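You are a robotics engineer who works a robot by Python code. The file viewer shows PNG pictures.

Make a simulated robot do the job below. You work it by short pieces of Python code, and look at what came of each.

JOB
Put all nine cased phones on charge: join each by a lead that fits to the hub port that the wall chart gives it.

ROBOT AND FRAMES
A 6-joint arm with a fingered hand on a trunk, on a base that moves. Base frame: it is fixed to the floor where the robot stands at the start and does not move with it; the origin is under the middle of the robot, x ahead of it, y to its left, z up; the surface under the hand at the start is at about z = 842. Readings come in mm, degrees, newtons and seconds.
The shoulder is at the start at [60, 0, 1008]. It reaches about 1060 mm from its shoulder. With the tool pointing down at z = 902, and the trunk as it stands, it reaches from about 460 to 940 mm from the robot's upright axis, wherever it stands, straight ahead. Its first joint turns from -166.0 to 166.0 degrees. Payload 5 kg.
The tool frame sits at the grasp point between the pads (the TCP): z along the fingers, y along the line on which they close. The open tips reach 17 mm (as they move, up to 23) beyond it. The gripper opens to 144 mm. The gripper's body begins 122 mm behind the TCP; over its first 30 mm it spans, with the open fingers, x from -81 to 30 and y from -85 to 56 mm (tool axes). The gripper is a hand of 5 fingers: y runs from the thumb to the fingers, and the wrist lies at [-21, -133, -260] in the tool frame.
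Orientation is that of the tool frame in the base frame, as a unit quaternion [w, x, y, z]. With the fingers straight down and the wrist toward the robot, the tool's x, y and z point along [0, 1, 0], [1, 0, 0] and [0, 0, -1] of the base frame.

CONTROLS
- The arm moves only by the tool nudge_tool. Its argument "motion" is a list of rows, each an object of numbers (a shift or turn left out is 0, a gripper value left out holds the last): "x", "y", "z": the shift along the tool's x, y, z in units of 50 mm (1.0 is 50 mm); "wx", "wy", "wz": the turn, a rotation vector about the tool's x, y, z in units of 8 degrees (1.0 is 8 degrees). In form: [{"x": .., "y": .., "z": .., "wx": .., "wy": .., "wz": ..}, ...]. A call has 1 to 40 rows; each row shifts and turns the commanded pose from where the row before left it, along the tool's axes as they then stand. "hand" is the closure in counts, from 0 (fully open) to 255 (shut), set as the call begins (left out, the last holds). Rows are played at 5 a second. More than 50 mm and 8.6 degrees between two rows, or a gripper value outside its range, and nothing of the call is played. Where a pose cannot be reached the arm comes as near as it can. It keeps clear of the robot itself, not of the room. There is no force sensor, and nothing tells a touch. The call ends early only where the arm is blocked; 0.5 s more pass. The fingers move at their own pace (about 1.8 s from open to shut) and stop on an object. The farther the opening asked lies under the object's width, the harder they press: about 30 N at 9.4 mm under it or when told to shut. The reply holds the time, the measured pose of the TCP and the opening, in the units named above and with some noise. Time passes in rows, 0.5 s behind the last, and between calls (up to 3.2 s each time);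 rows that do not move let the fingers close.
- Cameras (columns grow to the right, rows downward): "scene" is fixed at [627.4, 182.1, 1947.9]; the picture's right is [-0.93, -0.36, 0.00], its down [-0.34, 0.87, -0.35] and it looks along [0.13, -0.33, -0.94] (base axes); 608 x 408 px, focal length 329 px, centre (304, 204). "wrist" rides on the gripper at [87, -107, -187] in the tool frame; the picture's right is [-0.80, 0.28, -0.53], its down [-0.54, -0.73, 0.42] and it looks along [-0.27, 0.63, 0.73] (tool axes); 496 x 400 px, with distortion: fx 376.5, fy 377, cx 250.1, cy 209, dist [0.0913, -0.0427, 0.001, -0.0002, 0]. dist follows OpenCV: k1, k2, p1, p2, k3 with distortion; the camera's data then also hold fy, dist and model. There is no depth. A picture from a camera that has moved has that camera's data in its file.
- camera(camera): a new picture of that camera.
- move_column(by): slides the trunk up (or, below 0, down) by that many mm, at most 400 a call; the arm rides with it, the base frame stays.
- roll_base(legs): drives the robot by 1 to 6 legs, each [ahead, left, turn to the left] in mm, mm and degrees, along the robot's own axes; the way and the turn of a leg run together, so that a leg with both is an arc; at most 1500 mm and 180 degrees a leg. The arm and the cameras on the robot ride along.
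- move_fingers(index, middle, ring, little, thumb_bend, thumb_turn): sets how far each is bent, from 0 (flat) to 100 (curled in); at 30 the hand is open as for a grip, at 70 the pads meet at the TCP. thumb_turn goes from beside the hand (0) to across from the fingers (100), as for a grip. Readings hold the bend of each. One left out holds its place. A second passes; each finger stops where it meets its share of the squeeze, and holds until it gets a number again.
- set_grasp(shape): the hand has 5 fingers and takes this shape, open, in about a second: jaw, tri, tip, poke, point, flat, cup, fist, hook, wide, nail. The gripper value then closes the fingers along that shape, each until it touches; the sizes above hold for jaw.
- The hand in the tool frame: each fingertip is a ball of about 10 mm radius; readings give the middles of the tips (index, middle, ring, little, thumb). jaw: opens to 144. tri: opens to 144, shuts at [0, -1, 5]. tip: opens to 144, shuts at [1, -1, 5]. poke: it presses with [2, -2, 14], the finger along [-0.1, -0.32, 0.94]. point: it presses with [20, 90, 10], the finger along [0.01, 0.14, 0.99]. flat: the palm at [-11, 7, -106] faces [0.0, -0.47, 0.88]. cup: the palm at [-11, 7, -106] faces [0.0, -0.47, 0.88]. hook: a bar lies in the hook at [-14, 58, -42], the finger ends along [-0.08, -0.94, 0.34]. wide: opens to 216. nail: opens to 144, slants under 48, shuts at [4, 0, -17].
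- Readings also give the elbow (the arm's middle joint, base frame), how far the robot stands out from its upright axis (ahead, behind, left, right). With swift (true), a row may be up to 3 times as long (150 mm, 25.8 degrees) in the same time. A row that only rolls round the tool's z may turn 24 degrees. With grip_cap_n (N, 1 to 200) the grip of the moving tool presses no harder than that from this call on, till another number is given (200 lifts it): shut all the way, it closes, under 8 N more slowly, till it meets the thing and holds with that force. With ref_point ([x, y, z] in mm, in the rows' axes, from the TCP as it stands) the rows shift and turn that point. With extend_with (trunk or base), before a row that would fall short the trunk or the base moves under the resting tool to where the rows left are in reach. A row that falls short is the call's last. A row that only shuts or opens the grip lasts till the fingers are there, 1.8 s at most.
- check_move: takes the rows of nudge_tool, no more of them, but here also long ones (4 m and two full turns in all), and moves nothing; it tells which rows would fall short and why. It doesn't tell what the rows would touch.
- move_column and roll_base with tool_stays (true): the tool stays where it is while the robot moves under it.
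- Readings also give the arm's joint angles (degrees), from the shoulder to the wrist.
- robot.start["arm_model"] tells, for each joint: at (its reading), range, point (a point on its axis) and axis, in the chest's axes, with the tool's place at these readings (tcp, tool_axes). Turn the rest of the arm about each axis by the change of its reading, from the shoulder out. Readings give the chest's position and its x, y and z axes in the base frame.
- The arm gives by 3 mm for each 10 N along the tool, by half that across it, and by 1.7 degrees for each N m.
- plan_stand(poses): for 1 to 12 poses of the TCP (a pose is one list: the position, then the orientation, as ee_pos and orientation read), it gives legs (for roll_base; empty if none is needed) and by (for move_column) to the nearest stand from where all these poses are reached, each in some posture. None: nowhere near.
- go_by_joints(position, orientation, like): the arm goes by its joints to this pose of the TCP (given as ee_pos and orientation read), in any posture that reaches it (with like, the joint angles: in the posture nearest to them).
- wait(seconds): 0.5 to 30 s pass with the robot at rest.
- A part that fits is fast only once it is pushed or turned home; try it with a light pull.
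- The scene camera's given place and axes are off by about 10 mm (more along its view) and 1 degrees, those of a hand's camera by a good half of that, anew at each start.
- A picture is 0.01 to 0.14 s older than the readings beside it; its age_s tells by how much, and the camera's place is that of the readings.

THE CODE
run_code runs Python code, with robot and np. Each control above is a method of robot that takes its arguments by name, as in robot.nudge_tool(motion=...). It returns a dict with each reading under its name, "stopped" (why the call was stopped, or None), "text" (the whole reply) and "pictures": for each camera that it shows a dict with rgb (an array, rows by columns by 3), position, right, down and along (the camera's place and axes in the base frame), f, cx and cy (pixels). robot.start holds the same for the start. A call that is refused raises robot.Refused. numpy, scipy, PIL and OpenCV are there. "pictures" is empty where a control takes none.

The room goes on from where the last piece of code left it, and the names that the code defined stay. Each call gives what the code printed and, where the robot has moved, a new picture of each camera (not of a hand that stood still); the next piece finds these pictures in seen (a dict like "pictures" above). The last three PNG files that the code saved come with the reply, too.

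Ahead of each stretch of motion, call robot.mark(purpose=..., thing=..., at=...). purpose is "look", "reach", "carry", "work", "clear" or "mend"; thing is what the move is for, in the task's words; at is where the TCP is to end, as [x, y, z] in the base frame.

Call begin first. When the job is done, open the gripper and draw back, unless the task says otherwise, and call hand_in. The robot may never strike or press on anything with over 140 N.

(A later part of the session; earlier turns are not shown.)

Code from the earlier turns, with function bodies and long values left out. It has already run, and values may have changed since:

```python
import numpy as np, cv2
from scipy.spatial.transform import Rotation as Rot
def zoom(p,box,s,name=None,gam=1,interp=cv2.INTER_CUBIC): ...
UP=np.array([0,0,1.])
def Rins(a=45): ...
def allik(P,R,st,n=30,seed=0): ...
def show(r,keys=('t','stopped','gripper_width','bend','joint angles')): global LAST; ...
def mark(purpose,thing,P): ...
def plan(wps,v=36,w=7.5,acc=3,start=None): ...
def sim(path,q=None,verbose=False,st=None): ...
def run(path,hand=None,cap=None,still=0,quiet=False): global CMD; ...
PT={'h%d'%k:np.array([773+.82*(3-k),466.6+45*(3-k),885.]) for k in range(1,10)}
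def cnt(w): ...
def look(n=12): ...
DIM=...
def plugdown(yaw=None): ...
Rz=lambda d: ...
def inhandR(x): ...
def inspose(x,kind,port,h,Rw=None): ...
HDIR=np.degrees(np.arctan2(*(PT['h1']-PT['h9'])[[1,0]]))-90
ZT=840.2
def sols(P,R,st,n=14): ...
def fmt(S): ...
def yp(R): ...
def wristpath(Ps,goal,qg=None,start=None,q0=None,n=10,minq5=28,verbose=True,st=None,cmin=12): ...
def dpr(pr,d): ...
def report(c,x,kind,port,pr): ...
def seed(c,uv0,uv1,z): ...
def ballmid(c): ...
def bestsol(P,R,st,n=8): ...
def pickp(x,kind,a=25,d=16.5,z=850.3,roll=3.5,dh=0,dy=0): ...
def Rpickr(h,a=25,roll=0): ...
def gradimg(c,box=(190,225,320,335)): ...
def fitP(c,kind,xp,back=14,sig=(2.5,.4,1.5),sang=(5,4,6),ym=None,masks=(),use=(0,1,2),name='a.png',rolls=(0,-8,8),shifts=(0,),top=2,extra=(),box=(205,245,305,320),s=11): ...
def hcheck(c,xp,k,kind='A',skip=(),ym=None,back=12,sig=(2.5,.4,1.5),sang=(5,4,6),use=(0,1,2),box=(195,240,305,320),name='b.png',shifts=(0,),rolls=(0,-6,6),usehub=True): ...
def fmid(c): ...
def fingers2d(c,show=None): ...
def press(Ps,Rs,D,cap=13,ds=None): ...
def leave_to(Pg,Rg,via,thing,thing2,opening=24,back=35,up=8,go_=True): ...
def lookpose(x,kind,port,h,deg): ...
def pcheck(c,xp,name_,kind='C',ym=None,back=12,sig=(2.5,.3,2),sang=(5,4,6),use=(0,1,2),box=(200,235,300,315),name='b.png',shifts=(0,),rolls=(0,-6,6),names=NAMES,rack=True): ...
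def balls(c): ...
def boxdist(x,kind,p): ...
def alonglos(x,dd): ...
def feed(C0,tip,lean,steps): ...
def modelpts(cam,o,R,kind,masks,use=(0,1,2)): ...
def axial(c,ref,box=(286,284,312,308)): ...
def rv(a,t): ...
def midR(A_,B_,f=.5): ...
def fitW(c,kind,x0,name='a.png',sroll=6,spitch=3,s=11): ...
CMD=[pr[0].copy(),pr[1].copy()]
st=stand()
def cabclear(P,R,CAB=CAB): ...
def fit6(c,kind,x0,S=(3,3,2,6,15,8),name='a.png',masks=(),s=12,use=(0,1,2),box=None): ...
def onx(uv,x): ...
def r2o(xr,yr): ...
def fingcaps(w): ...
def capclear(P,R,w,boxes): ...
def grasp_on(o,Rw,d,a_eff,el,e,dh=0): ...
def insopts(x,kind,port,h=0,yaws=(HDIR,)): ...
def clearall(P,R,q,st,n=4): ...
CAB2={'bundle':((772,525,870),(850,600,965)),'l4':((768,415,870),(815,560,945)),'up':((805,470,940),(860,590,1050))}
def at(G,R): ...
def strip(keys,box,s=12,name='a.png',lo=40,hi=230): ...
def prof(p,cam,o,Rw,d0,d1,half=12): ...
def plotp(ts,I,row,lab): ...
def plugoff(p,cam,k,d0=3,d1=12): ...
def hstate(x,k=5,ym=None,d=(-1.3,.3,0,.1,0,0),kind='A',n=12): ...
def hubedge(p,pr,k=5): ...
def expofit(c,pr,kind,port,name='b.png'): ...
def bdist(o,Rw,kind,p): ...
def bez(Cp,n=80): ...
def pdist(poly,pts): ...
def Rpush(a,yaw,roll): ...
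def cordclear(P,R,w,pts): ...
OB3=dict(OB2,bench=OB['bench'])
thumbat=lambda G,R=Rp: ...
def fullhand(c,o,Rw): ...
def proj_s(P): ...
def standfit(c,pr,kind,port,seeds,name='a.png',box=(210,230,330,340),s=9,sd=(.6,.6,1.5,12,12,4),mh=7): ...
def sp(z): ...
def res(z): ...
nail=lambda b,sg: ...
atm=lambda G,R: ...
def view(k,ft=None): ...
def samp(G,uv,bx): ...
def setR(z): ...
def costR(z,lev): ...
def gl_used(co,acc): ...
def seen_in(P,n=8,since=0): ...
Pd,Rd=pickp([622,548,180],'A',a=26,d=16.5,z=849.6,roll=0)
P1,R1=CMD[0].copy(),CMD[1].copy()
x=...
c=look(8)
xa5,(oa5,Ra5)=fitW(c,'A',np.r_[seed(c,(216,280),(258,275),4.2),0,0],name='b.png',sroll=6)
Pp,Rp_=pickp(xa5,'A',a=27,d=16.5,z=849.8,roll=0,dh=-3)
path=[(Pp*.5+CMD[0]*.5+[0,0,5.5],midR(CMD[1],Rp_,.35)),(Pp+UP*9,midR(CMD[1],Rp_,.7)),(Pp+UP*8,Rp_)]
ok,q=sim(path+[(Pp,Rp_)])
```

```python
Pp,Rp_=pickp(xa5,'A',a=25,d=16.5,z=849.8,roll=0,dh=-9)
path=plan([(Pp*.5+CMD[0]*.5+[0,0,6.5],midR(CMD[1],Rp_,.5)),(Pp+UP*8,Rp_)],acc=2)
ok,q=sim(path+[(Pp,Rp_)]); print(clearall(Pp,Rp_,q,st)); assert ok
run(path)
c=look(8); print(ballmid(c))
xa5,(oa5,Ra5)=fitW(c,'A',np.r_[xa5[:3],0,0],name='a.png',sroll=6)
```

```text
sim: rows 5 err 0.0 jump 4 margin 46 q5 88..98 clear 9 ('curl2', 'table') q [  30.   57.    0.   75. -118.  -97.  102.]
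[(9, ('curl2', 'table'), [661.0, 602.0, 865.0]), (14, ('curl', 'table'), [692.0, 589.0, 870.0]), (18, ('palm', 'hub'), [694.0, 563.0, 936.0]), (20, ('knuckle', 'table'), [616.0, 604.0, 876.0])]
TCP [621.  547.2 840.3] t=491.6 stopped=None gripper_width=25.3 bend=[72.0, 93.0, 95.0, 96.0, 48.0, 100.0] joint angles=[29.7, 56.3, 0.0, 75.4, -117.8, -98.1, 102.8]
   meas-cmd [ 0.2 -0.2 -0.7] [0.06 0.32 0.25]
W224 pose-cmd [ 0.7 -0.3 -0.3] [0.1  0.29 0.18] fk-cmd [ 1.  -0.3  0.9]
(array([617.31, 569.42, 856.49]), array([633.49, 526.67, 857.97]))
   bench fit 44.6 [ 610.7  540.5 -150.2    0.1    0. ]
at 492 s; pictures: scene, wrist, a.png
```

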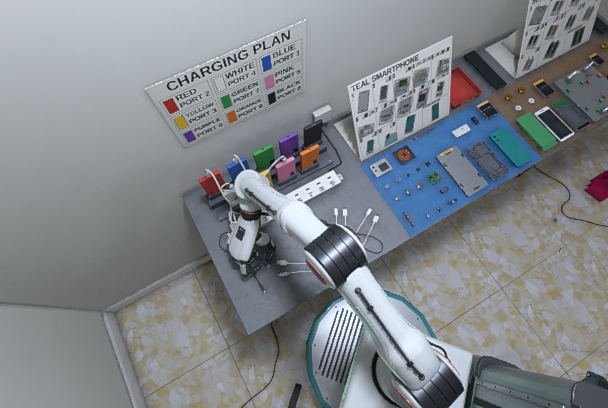

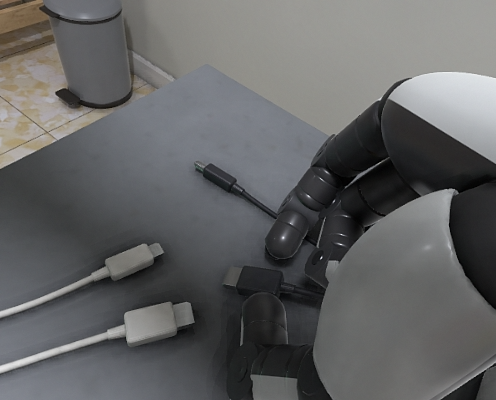

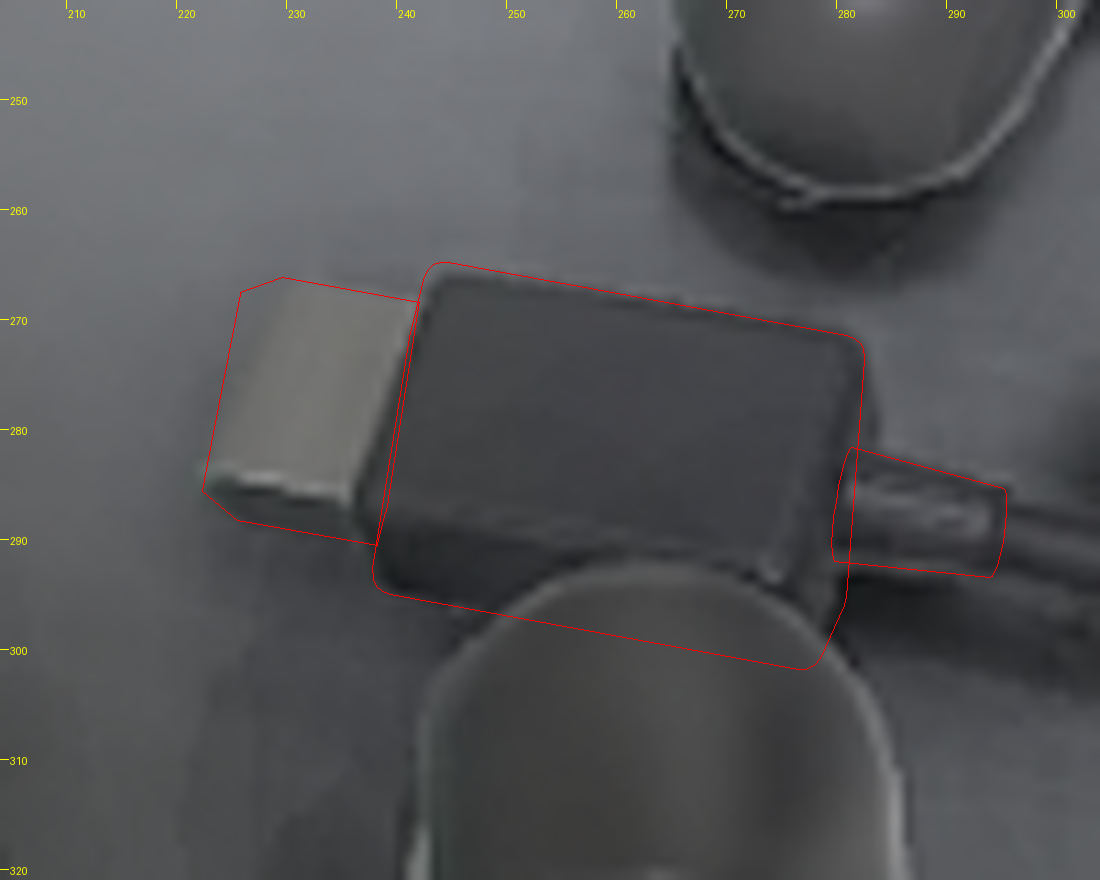

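```python
run([(Pp+UP*4,Rp_),(Pp+UP*1.2,Rp_),(Pp,Rp_)])
run([(Pp,Rp_)],hand=255,cap=13)
c=look(8); print(np.round(LAST['fingertips'],1)[[0,4]],ballmid(c))
x6,(o6,R6),_=fit6(c,'A',[xa5[0],xa5[1],ZT+4.3,-155,0,0],S=(2,2,1.5,6,12,6),name='a.png'); xh=fullhand(c,o6,R6); print(xh.round(1),[round(boxdist(xh,'A',b),1) for b in balls(c)])
```

```text
TCP [620.1 546.9 834.6] t=492.4 stopped=None gripper_width=25.5 bend=[72.0, 93.0, 95.0, 96.0, 48.0, 100.0] joint angles=[29.7, 57.0, 0.0, 75.2, -117.9, -97.6, 102.4]
   meas-cmd [-0.7 -0.4  1.6] [0.02 0.33 0.12]
TCP [620.2 546.5 834.1] t=493.3 stopped=None gripper_width=15.9 bend=[73.0, 93.0, 95.0, 96.0, 51.0, 100.0] joint angles=[29.7, 56.9, 0.0, 75.3, -118.1, -97.4, 102.3]
   meas-cmd [-0.6 -0.9  1.1] [-0.07  0.28  0.14]
W225 pose-cmd [-0.2 -1.5  2. ] [-0.03  0.25  0.14] fk-cmd [ 0.9 -0.5  2.3]
[[  4.   15.8 -16.4]
 [  4.8 -19.7 -18.2]] (array([618.37, 561.79, 851.52]), array([630.56, 528.45, 853.45]))
   6-fit 34.3 [ 608.7  541.8  844.8 -161.4    1.9   -3.5]
[15.6  0.3 -3.6 28.8  1.4  2.1] [np.float64(7.9), np.float64(11.2)]
at 493 s; pictures: scene, wrist, a.png
```

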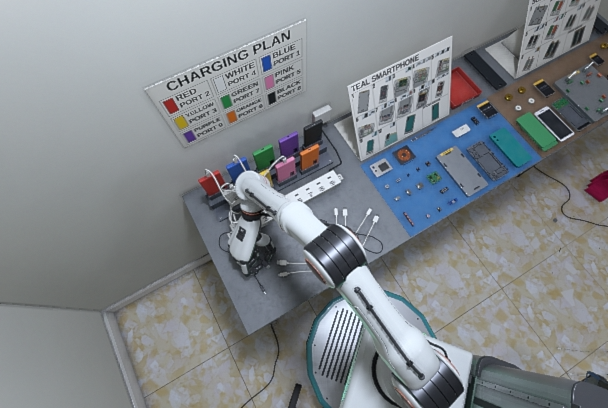

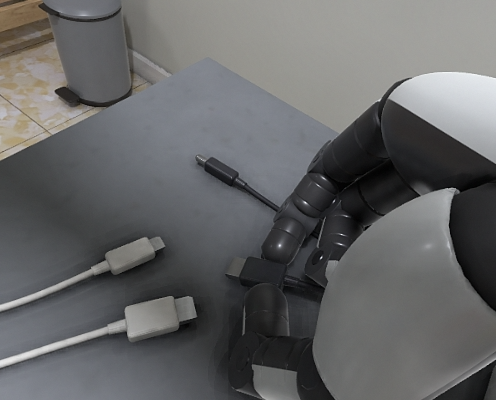

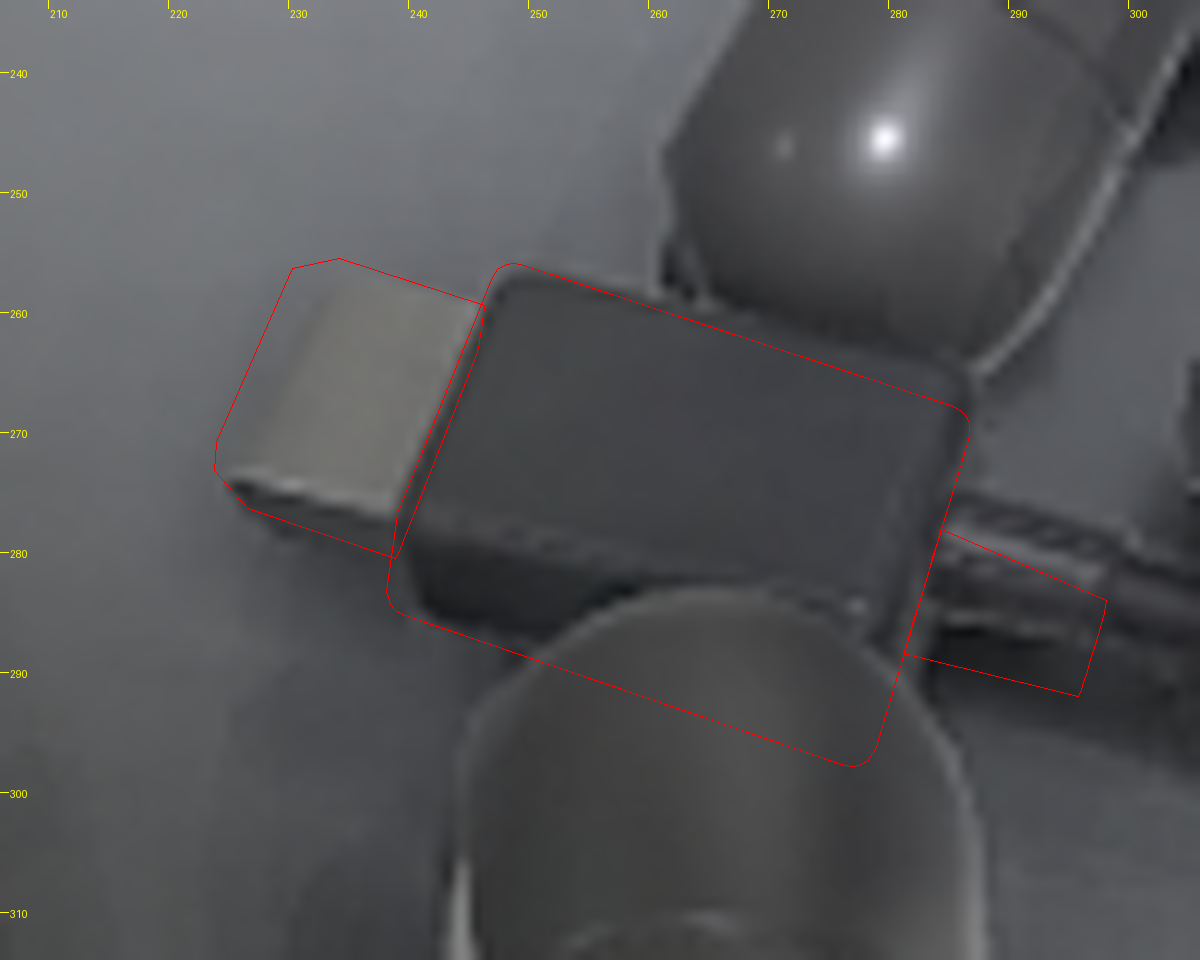

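```python
x6,(o6,R6),_=fit6(c,'A',[609.5,540,ZT+4.6,-155,8,-12],S=(2,2,1.5,6,12,6),name='b.png'); xh=fullhand(c,o6,R6); print(xh.round(1),[round(boxdist(xh,'A',b),1) for b in balls(c)])
x6,(o6,R6),_=fit6(c,'A',[609.5,540,ZT+4.6,-155,-8,12],S=(2,2,1.5,6,12,6),name='c.png'); xh2=fullhand(c,o6,R6); print(xh2.round(1),[round(boxdist(xh2,'A',b),1) for b in balls(c)])
```

```text
6-fit 42.4 [ 609.6  541.8  845.1 -162.9    0.7  -16.3]
[14.9  0.  -4.1 41.6  2.8  1.6] [np.float64(8.2), np.float64(9.9)]
   6-fit 33.8 [ 608.7  542.   845.8 -159.5  -18.6   11.1]
[ 15.9   0.5  -4.5  14.1  -0.5 -18.5] [np.float64(8.9), np.float64(14.0)]
at 493 s; pictures: b.png, c.png
```

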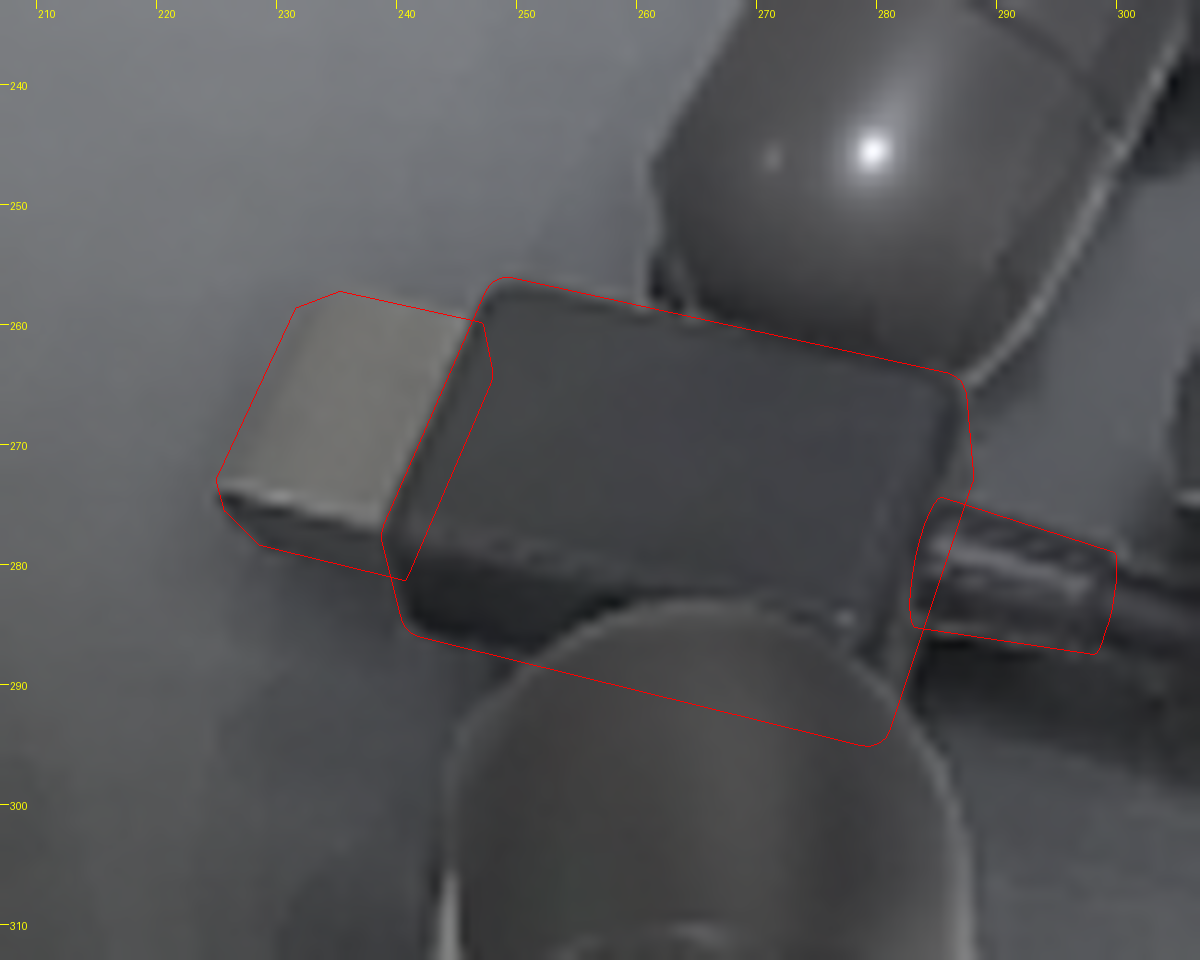

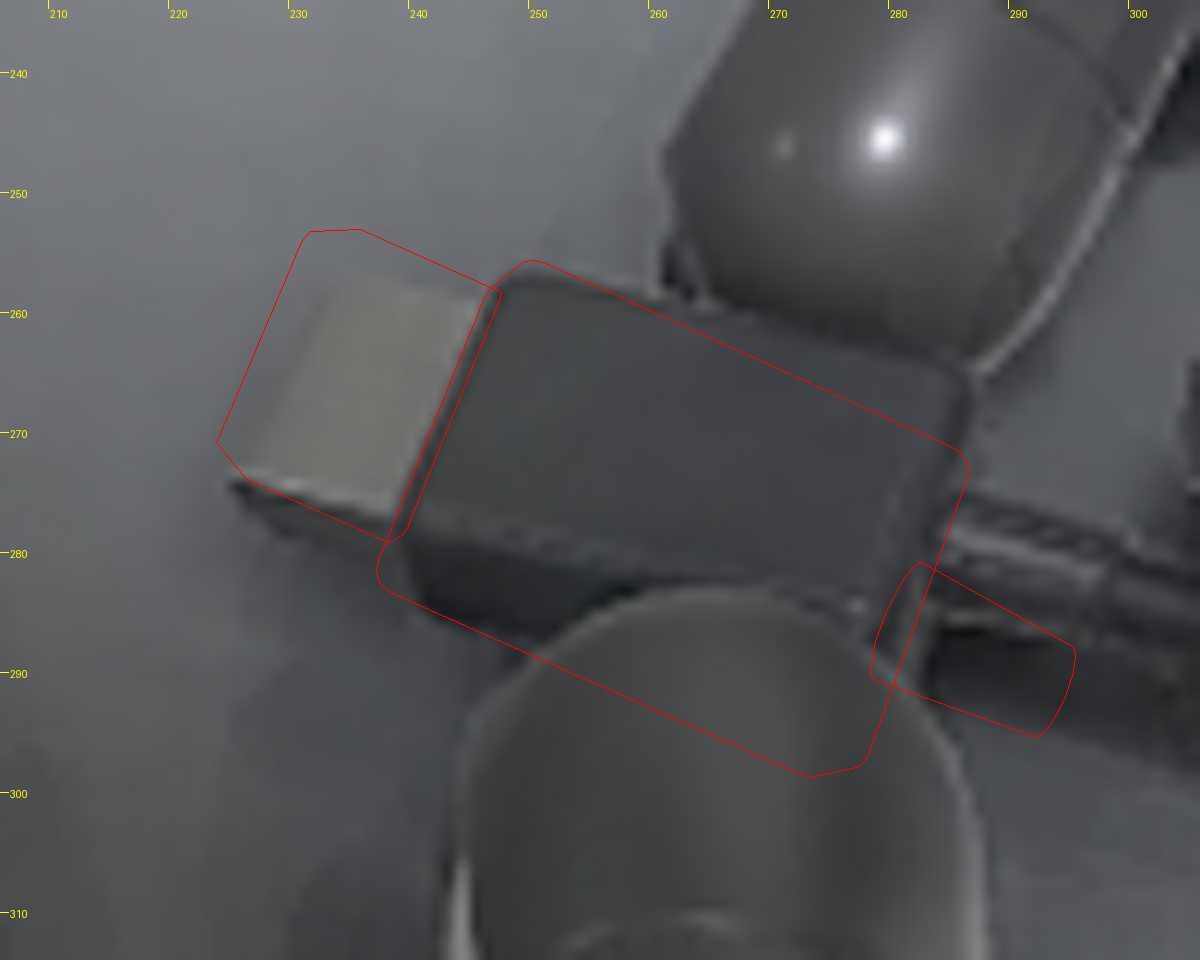

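```python
x=xh.copy(); xg=x.copy(); xg[3]=38
Pi,Ri=inspose(xg,'A',PT['h3'],9,Rw=plugdown(HDIR+3)); print(Pi,yp(Ri),fmt(sols(Pi,Ri,st)))
OB3['p2']=((769.4,505.7,870),(777.8,521.3,902)); print(capclear(Pi,Ri,16,OB3),capclear(Pi-UP*15,Ri,16,OB3),cabclear(Pi,Ri,CAB2))
P1,R1=CMD[0].copy(),CMD[1].copy()
W=wristpath([(635,532,900),(690,492,930),(748,473,918)],(Pi,Ri),start=(P1+UP*16,R1))
path=[(P1+UP*5,R1)]+plan([(P1+UP*16,R1)]+W,start=(P1+UP*5,R1),v=28); ok,q=sim(path); assert ok
mark('carry','hub plug of the black lead, to port 3',Pi); run(path)
c=look(12); print(np.round(LAST['fingertips'],1)[[0,4]]); zoom(c,(0,0,496,400),2,'a.png',gam=.7)
x,pr,e=hcheck(c,x,3,sig=(2.5,1,2),sang=(10,5,8))
```

```text
[785.23 469.69 897.97] [ 4. 38. -3.] [43, 33, 119, -57, -52, -22] m28 c33knuc | [43, 33, 119, 96, 52, 131] m28 c33knuc
[(-0.2, 0, 'p4'), (1.0, 1, 'p4'), (3.0, 2, 'p2')] [(-11.8, 1, 'p4'), (-10.6, 0, 'p4'), (1.8, 2, 'p2')] (-22, 'tips', 'l4')
  wristpath turn 95 (direct 78) clear 50 (15, 0) [[11, 107, 6], [0, 90, 13], [-5, 71, 13], [-3, 56, 8], [2, 44, 2]]
  sim: rows 17 err 0.0 jump 12 margin 28 q5 51..98 clear 14 ('curl2', 'table') q [ 43.  33.   0. 119. -57. -51. -22.]
TCP [786.4 469.3 898.4] t=497.2 stopped=None gripper_width=9.2 bend=[74.0, 100.0, 100.0, 100.0, 51.0, 100.0] joint angles=[42.5, 32.7, 0.0, 118.6, -57.3, -51.0, -21.7]
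   meas-cmd [ 1.2 -0.4  0.4] [-0.22  0.18  0.18]
W226 pose-cmd [-0.1 -0.4  0.2] [-0.26  0.25  0.15] fk-cmd [1.4 0.6 1.5]
[[  4.7  13.5 -14.7]
 [  2.7 -17.9 -18. ]]
  hub pose [-0.61  0.52 -0.36  0.07 -0.   -0.04] +- [0.24 0.19 0.13] [('d1', np.float64(0.96), [-0.1, -0.1]), ('d2', np.float64(0.97), [-0.1, -0.0]), ('d3', np.float64(0.95), [0.1, 0.1]), ('d4', np.float64(0.95), [0.1, 0.0])]
   fit 63.4 [14.2 -2.5 -3.4 42.5 -6.  -0.5] tip [20.9 -3.5  2.8]
tip-port [ 1.22 -3.77  9.21] lean [ 4.8 -8.6] twist 4.7 pose-cmd [-0.7  0.1 -0.2]
at 497 s; pictures: scene, wrist, a.png, b.png
```

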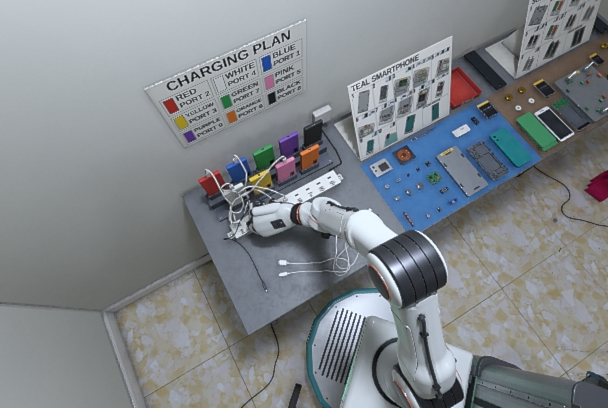

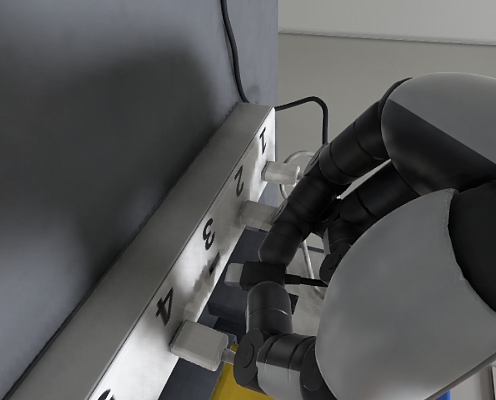

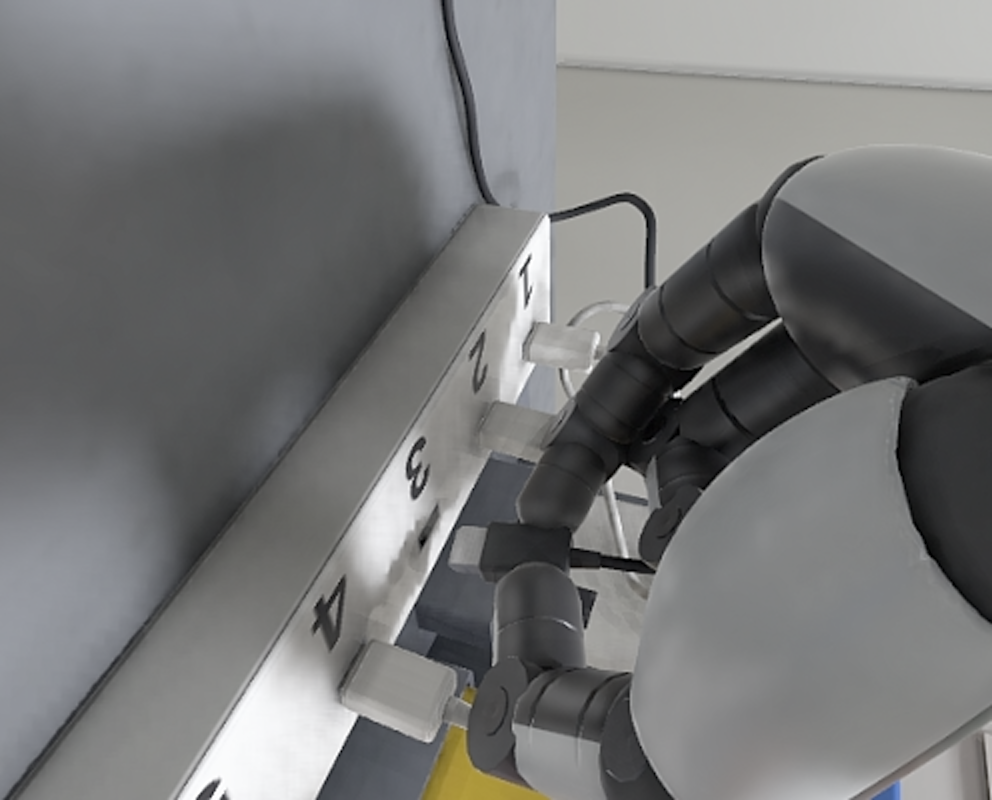

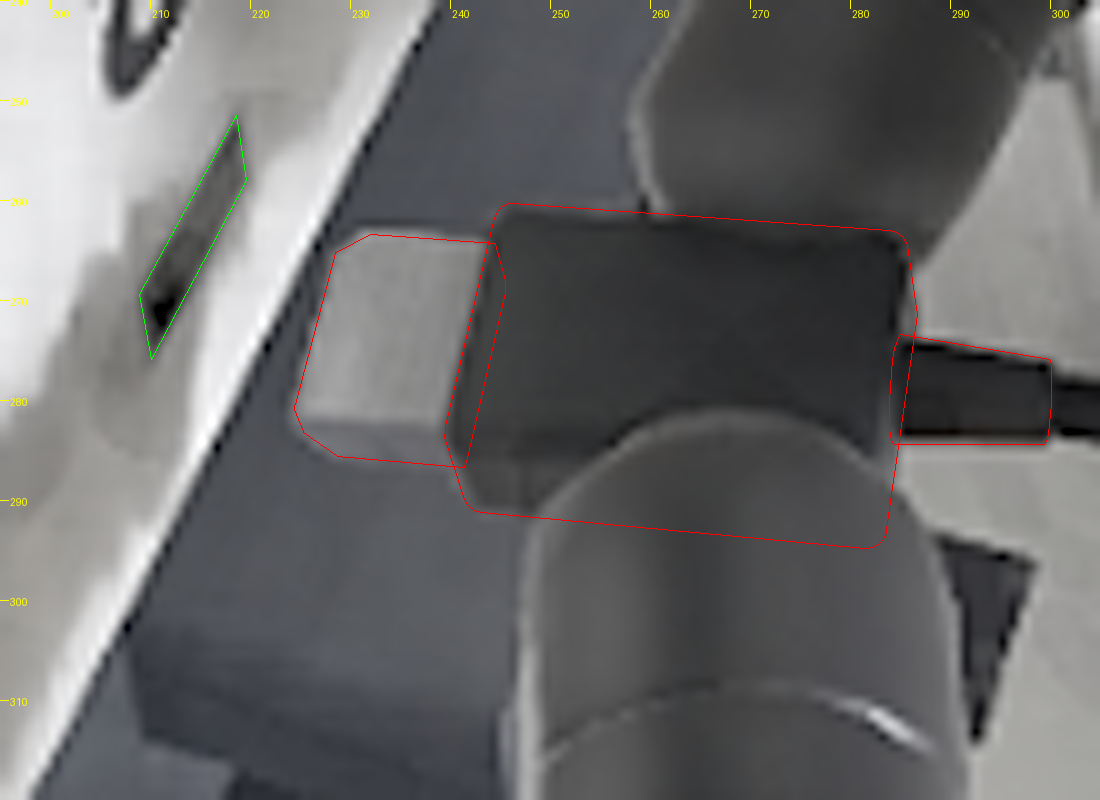

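```python
def thumbgap(P,R,k=4,ft=None):
    ft=np.array(LAST['fingertips'] if ft is None else ft); port=PT['h%d'%k]; out=[]
    for a,b,r in((ft[4],ft[4]+[-1.8,-31,-10.2],11),(ft[0],ft[0]+[2.2,16.5,-13.5],9.6),(ft[0]+[2.2,16.5,-13.5],ft[0]+[5.2,36.5,-40.5],11)):
        p=P+(a+np.linspace(0,1,21)[:,None]*(b-a))@R.T-port
        body=np.linalg.norm(np.maximum(np.abs(p-[0,0,11.65])-[3.05,6.7,10.55],0),axis=1).min()-1.1-r
        boot=np.linalg.norm(p-np.c_[0*p[:,:2],np.clip(p[:,2],23.3,31.3)],axis=1).min()-2.7-r
        out.append((round(float(body),1),round(float(boot),1)))
    return out
def handR(A,yaw,tilt): return Rz(HDIR+yaw)@Rot.from_euler('x',tilt,degrees=True).as_matrix()@Rins(A)
def pivot(x,da):
    ft=np.array(LAST['fingertips']); m=(ft[0]+ft[4])/2; Q=Rot.from_euler('y',-da,degrees=True).as_matrix(); y=x.copy(); y[:3]=m+Q@(x[:3]-m); y[3]+=da; return y
def tipat(x,kind,tip,R): return np.array(tip)-R@(x[:3]+inhandR(x)[:,0]*DIM[kind]['Ls'])
print('now',thumbgap(*pr),thumbgap(*pr,k=2),[round(boxdist(x,'A',b),1) for b in balls(c)])
for A_,yw_,tl_,da_,dep in((24,0,-2,0,2),(24,0,-2,-10,2.5),(24,0,-2,-18,3),(24,-4,-2,-18,3),(24,4,-2,-18,3),(21,0,0,-21,3),(21,-4,-3,-15,3)):
    R_=handR(A_,yw_,tl_); y_=pivot(x,da_); P_=tipat(y_,'A',PT['h3']-UP*dep,R_); q=allik(P_,R_,st,10)[0]
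    print(A_,yw_,tl_,da_,yp(R_),P_.round(1),thumbgap(P_,R_)[0],thumbgap(P_,R_,2)[1:],clearall(P_,R_,q,st,1)); report(c,y_,'A',PT['h3'],(P_,R_))
```

```text
now [(8.4, 1.2), (42.6, 46.9), (59.2, 63.4)] [(45.3, 48.8), (10.9, 11.5), (10.6, 10.1)] [np.float64(6.4), np.float64(8.0)]
24 0 -2 0 [-1. 24. -2.] [778.8 472.6 888.7] (3.9, 5.9) [(7.2, 12.1), (8.0, 11.4)] [(15, ('knuckle', 'hub'), [737.0, 529.0, 901.0])]
tip-port [ 0.  0. -2.] lean [18.  -8.2] twist -1.5 pose-cmd [-6.4  2.9 -9.3]
24 0 -2 -10 [-1. 24. -2.] [783.1 472.5 889.7] (0.8, 1.9) [(3.8, 8.7), (3.9, 7.5)] [(15, ('knuckle', 'hub'), [741.0, 529.0, 901.0])]
tip-port [ 0.   0.  -2.5] lean [ 8.3 -8.1] twist -0.4 pose-cmd [-2.1  2.9 -8.3]
24 0 -2 -18 [-1. 24. -2.] [786.6 472.5 889.8] (-1.6, -1.5) [(1.0, 5.9), (0.5, 4.5)] [(16, ('knuckle', 'hub'), [744.0, 529.0, 902.0])]
tip-port [ 0.  0. -3.] lean [ 0.4 -8. ] twist 0.4 pose-cmd [ 1.4  2.8 -8.2]
24 -4 -2 -18 [-5. 24. -2.] [786.9 471.5 889.8] (0.3, 1.4) [(-1.2, 3.4), (-2.1, 2.0)] [(16, ('knuckle', 'hub'), [749.0, 531.0, 902.0])]
tip-port [ 0.  0. -3.] lean [-0.2 -8. ] twist -3.6 pose-cmd [ 1.6  1.8 -8.2]
24 4 -2 -18 [ 3. 24. -2.] [786.3 473.5 889.8] (-3.2, -4.6) [(3.2, 8.3), (3.1, 7.1)] [(16, ('knuckle', 'hub'), [740.0, 527.0, 902.0])]
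tip-port [ 0.  0. -3.] lean [ 1.  -7.9] twist 4.4 pose-cmd [ 1.1  3.8 -8.2]
21 0 0 -21 [-1. 21.  0.] [786.8 471.7 890.8] (-2.8, -1.5) [(1.7, 6.6), (0.9, 5.2)] [(6, ('cam', 'table'), [579.0, 361.0, 871.0])]
tip-port [ 0.  0. -3.] lean [ 0.4 -6. ] twist 0.4 pose-cmd [ 1.5  2.  -7.2]
21 -4 -3 -15 [-5. 21. -3.] [784.4 472.2 890.2] (2.6, 4.5) [(0.6, 5.4), (0.3, 4.0)] [(12, ('cam', 'table'), [570.0, 376.0, 877.0])]
tip-port [ 0.  0. -3.] lean [ 5.7 -9.4] twist -4.2 pose-cmd [-0.8  2.5 -7.8]
at 497 s; pictures: none, as the robot has not moved
```

```python
for dd in (0,1.5,3,4.5): y_=alonglos(x,dd); print(dd,y_.round(1),[round(boxdist(y_,'A',b),1) for b in balls(c)])
x=alonglos(x,2.5); off=c['cmd'][0]-pr[0]; dR=c['cmd'][1]@pr[1].T
R_=handR(26,1.5,0); P_=tipat(x,'A',PT['h3']+[-.3,0,2.5],R_)
path=plan([(P_+off,dR@R_)],acc=2,w=6); ok,q=sim(path); assert ok; run(path)
c=look(12); print(np.round(LAST['fingertips'],1)[[0,4]]); zoom(c,(120,150,380,400),4,'a.png',gam=.7)
x,pr,e=hcheck(c,x,3,sig=(2,.6,1.2),sang=(8,4,5)); print([round(boxdist(x,'A',b),1) for b in balls(c)],thumbgap(*pr)[0])
```

```text
0 [14.2 -2.5 -3.4 42.5 -6.  -0.5] [np.float64(6.4), np.float64(8.0)]
1.5 [13.7 -1.8 -2.2 42.5 -6.  -0.5] [np.float64(5.7), np.float64(8.8)]
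3 [13.1 -1.  -1.  42.5 -6.  -0.5] [np.float64(5.0), np.float64(9.8)]
4.5 [12.5 -0.3  0.2 42.5 -6.  -0.5] [np.float64(4.7), np.float64(10.9)]
  sim: rows 4 err 0.0 jump 9 margin 22 q5 54..68 clear 23 ('knuckle', 'hub') q [ 43.  38.   0. 125. -32. -68. -41.]
TCP [778.5 471.4 892. ] t=498.7 stopped=None gripper_width=8.7 bend=[74.0, 100.0, 100.0, 100.0, 51.0, 100.0] joint angles=[42.8, 37.4, 0.0, 124.9, -32.9, -67.6, -40.2]
   meas-cmd [ 0.8  0.7 -1.4] [-0.17  0.44  0.08]
W227 pose-cmd [ 0.5  0.2 -1.9] [-0.15  0.47  0.12] fk-cmd [ 1.   0.7 -0.5]
[[  4.3  13.7 -14.1]
 [  2.7 -17.9 -18. ]]
  hub pose [-1.05  0.45  1.25  0.05  0.    0.  ] +- [0.47 0.29 0.11] [('d1', np.float64(0.84), [-0.2, 0.1]), ('d2', np.float64(0.63), [-0.3, 0.7]), ('d4', np.float64(0.88), [0.4, 0.0])]
   fit 66.0 [13.5 -1.5 -1.9 42.4 -5.2 -3.5] tip [20.3 -2.3  4.3]
tip-port [-0.74  0.48  2.11] lean [15.9 -4.9] twist 3.5 pose-cmd [-0.5  0.7 -0.6]
[np.float64(6.3), np.float64(9.0)] (5.0, 5.5)
at 499 s; pictures: scene, wrist, a.png, b.png
```

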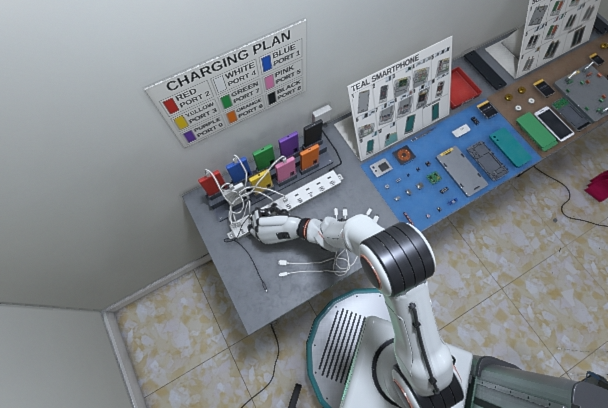

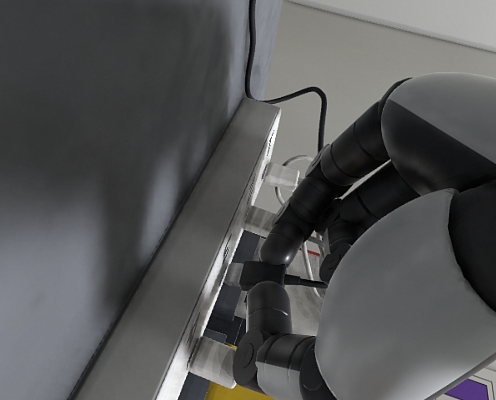

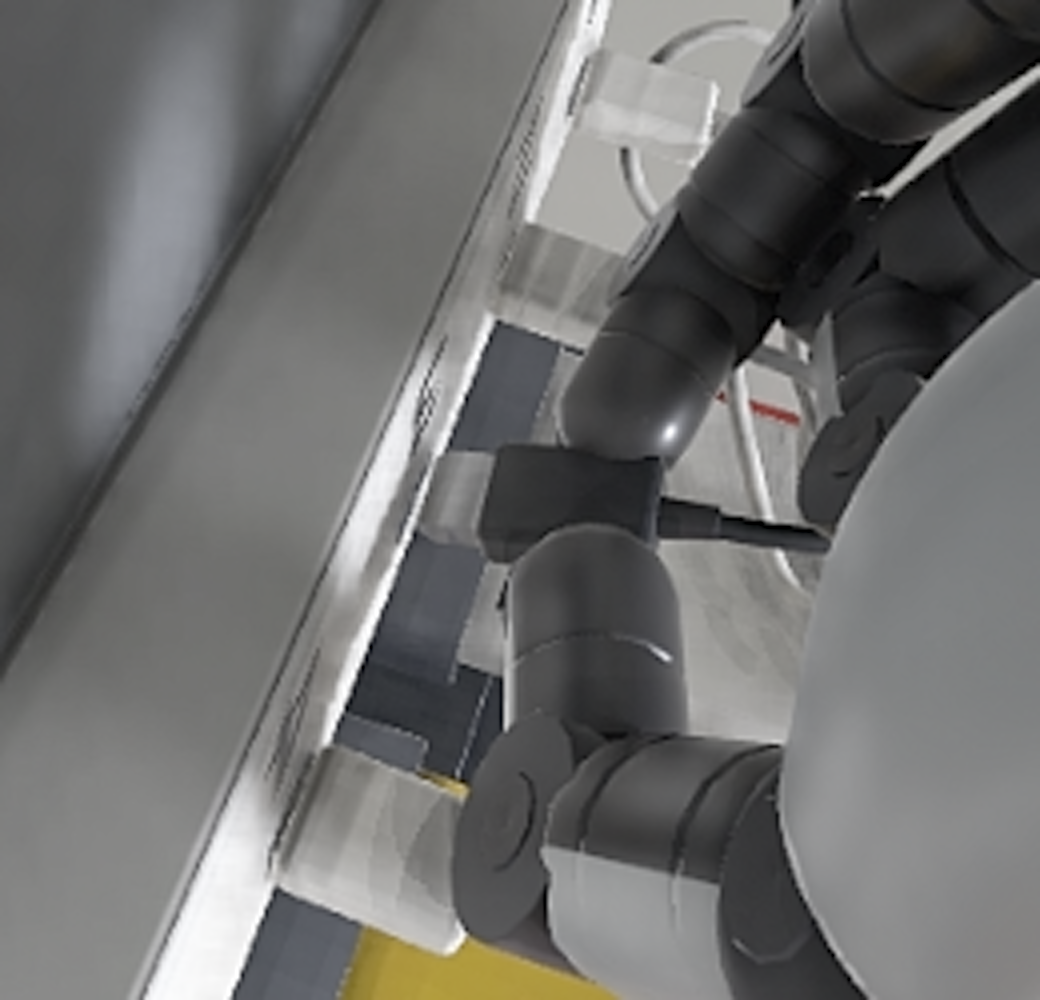

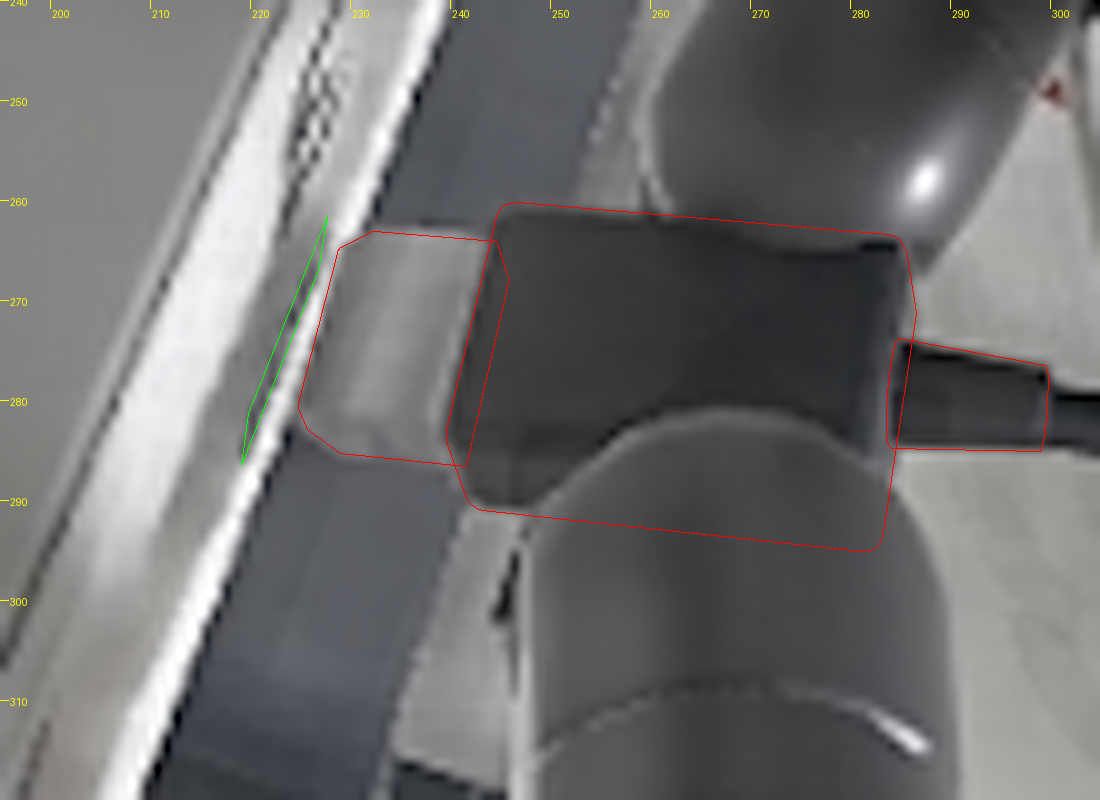

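```python
C0=(CMD[0].copy(),CMD[1].copy())
mark('work','hub plug of the black lead, into port 3',C0[0]+[7,-1,-5])
run([(C0[0]+d_,C0[1]) for d_ in ([.3,-.2,-1.8],[.8,-.3,-3.3],[1.8,-.4,-4.2],[3,-.5,-4.6])],still=1)
c=look(12); c['pr']=dpr(c['pr'],np.array([-1.,.45,.5,.06,0,0]))
x,pr,e=hcheck(c,x,3,sig=(2,.5,1.2),sang=(8,4,5),usehub=False); d_,g=hubedge(c,pr,3); print('depth',(e[2]-np.median(d_[g>10])).round(2),[round(boxdist(x,'A',b),1) for b in balls(c)],thumbgap(*pr)[0],np.round(LAST['fingertips'],1)[[0,4]])
```

```text
TCP [780.7 471.2 888.7] t=500.2 stopped=None gripper_width=9.2 bend=[74.0, 100.0, 100.0, 100.0, 52.0, 100.0] joint angles=[42.9, 38.1, 0.0, 124.3, -32.9, -67.8, -40.2]
   meas-cmd [-0.   1.  -0.1] [-0.11  0.36  0.25]
W228 pose-cmd [-0.7  0.5 -0. ] [-0.04  0.37  0.23] fk-cmd [0.5 0.5 1.2]
   fit 50.6 [13.  -1.1 -1.9 44.4 -3.4 -4.3] tip [19.6 -1.6  4.5]
tip-port [ 1.66  1.01 -0.87] lean [18. -3.] twist 4.7 pose-cmd [-1.7  0.9  0.5]
depth -1.28 [np.float64(6.1), np.float64(8.6)] (2.0, 3.9) [[  4.3  13.7 -14.1]
 [  3.1 -17.6 -18.2]]
at 500 s; pictures: scene, wrist, b.png
```

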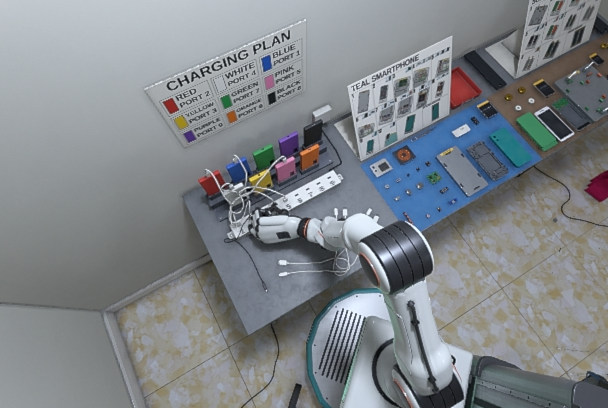

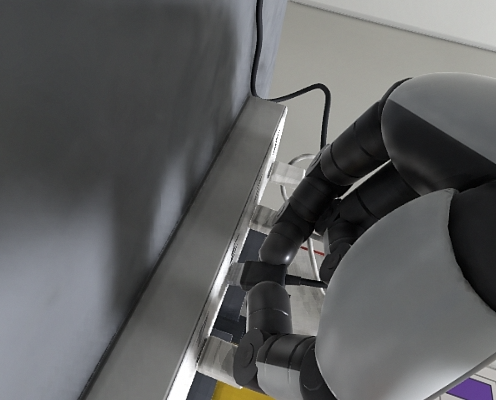

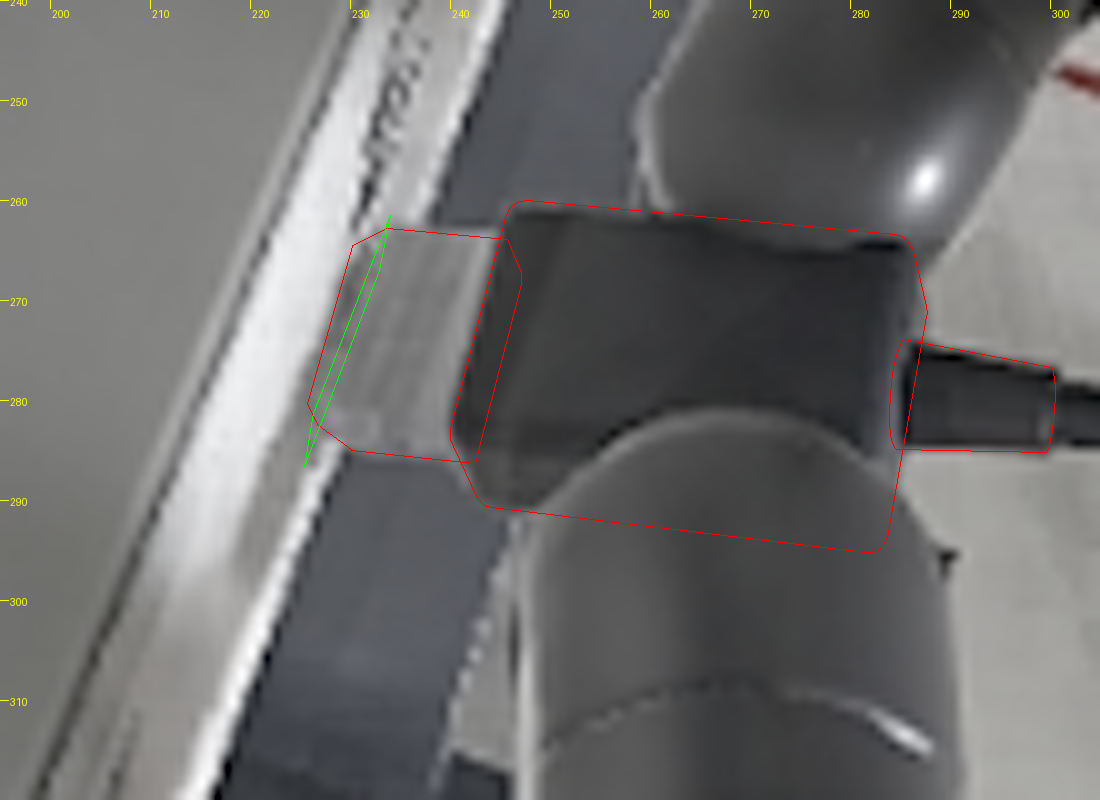

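```python
def hst(x,k,d=(-1.,.45,.5,.06,0,0),sig=(2,.5,1.2),sang=(8,4,5),name='b.png',n=12):
    c=look(n); c['pr']=dpr(c['pr'],np.array(d,float))
    x,pr,e=hcheck(c,x,k,sig=sig,sang=sang,usehub=False,name=name); d_,g=hubedge(c,pr,k); print('depth',(e[2]-np.median(d_[g>10])).round(2),[round(float(boxdist(x,'A',b)),1) for b in balls(c)],np.round(LAST['fingertips'],1)[[0,4]].tolist())
    return c,x,pr,e
run([(C0[0]+d_,C0[1]) for d_ in ([4.2,-.9,-5.3],[5.5,-1.2,-5.8],[6.8,-1.4,-6.1])],still=1)
x0_=pivot(x,-7); c,x,pr,e=hst(x0_,3); print(thumbgap(*pr)[0])
```

```text
TCP [782.4 469.2 887.7] t=501.4 stopped=None gripper_width=10.0 bend=[74.0, 100.0, 100.0, 100.0, 52.0, 100.0] joint angles=[43.0, 38.4, 0.0, 123.8, -33.2, -67.6, -40.0]
   meas-cmd [-2.1 -0.1  0.4] [0.08 0.43 0.37]
W229 pose-cmd [-2.6  0.4  0.8] [0.02 0.39 0.4 ] fk-cmd [-0.9  0.4  1.6]
   fit 53.5 [13.4 -0.8 -3.6 42.4 -2.8 -4.8] tip [20.2 -1.2  2.6]
tip-port [ 1.57  0.35 -1.24] lean [16.  -2.3] twist 5.6 pose-cmd [-3.6  0.8  1.3]
depth -1.54 [6.7, 8.6] [[4.8, 14.7, -16.1], [1.9, -17.6, -19.4]]
(0.8, 2.2)
at 501 s; pictures: scene, wrist, b.png
```

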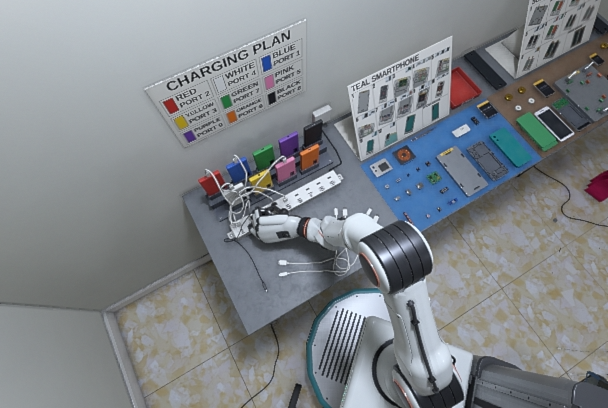

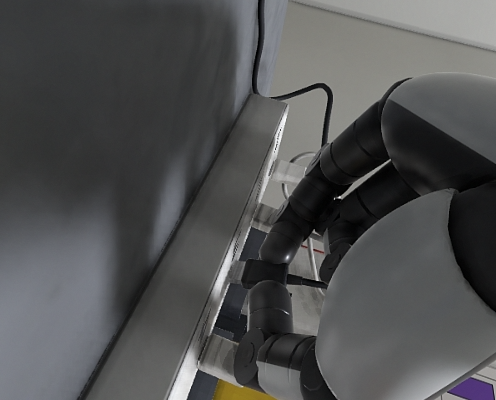

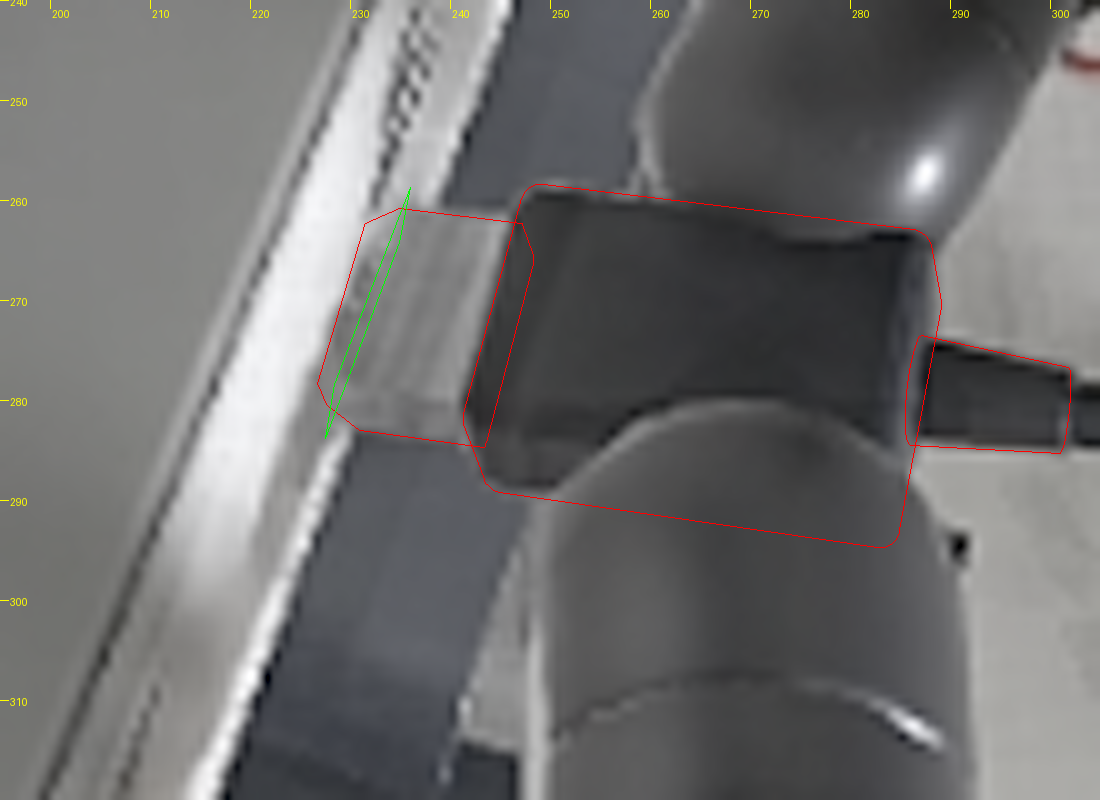

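```python
run([(C0[0]+d_,C0[1]) for d_ in ([6.8,-1.4,-6.1],[7,-1.4,-6.1],[7.6,-1.4,-6.2])],hand=255,cap=7,still=1)
x0_=pivot(x,-5); c,x,pr,e=hst(x0_,3); print(thumbgap(*pr)[0])
```

```text
TCP [783.5 470.6 888.5] t=502.5 stopped=None gripper_width=10.0 bend=[74.0, 100.0, 100.0, 100.0, 52.0, 100.0] joint angles=[42.9, 38.4, 0.0, 123.6, -33.2, -67.4, -40.0]
   meas-cmd [-1.8  1.3  1.3] [-0.01  0.39  0.31]
W230 pose-cmd [-1.9  0.7  1.4] [-0.04  0.42  0.29] fk-cmd [-0.1  0.8  2.3]
   fit 50.8 [14.2 -0.7 -3.8 38.4 -2.4 -6.1] tip [21.4 -1.   1.9]
tip-port [ 1.84  0.84 -1.61] lean [12.1 -2. ] twist 7.2 pose-cmd [-2.9  1.1  1.9]
depth -2.21 [6.9, 8.5] [[2.8, 13.8, -15.9], [1.2, -17.2, -18.2]]
(-0.8, -0.3)
at 503 s; pictures: scene, wrist, b.png
```

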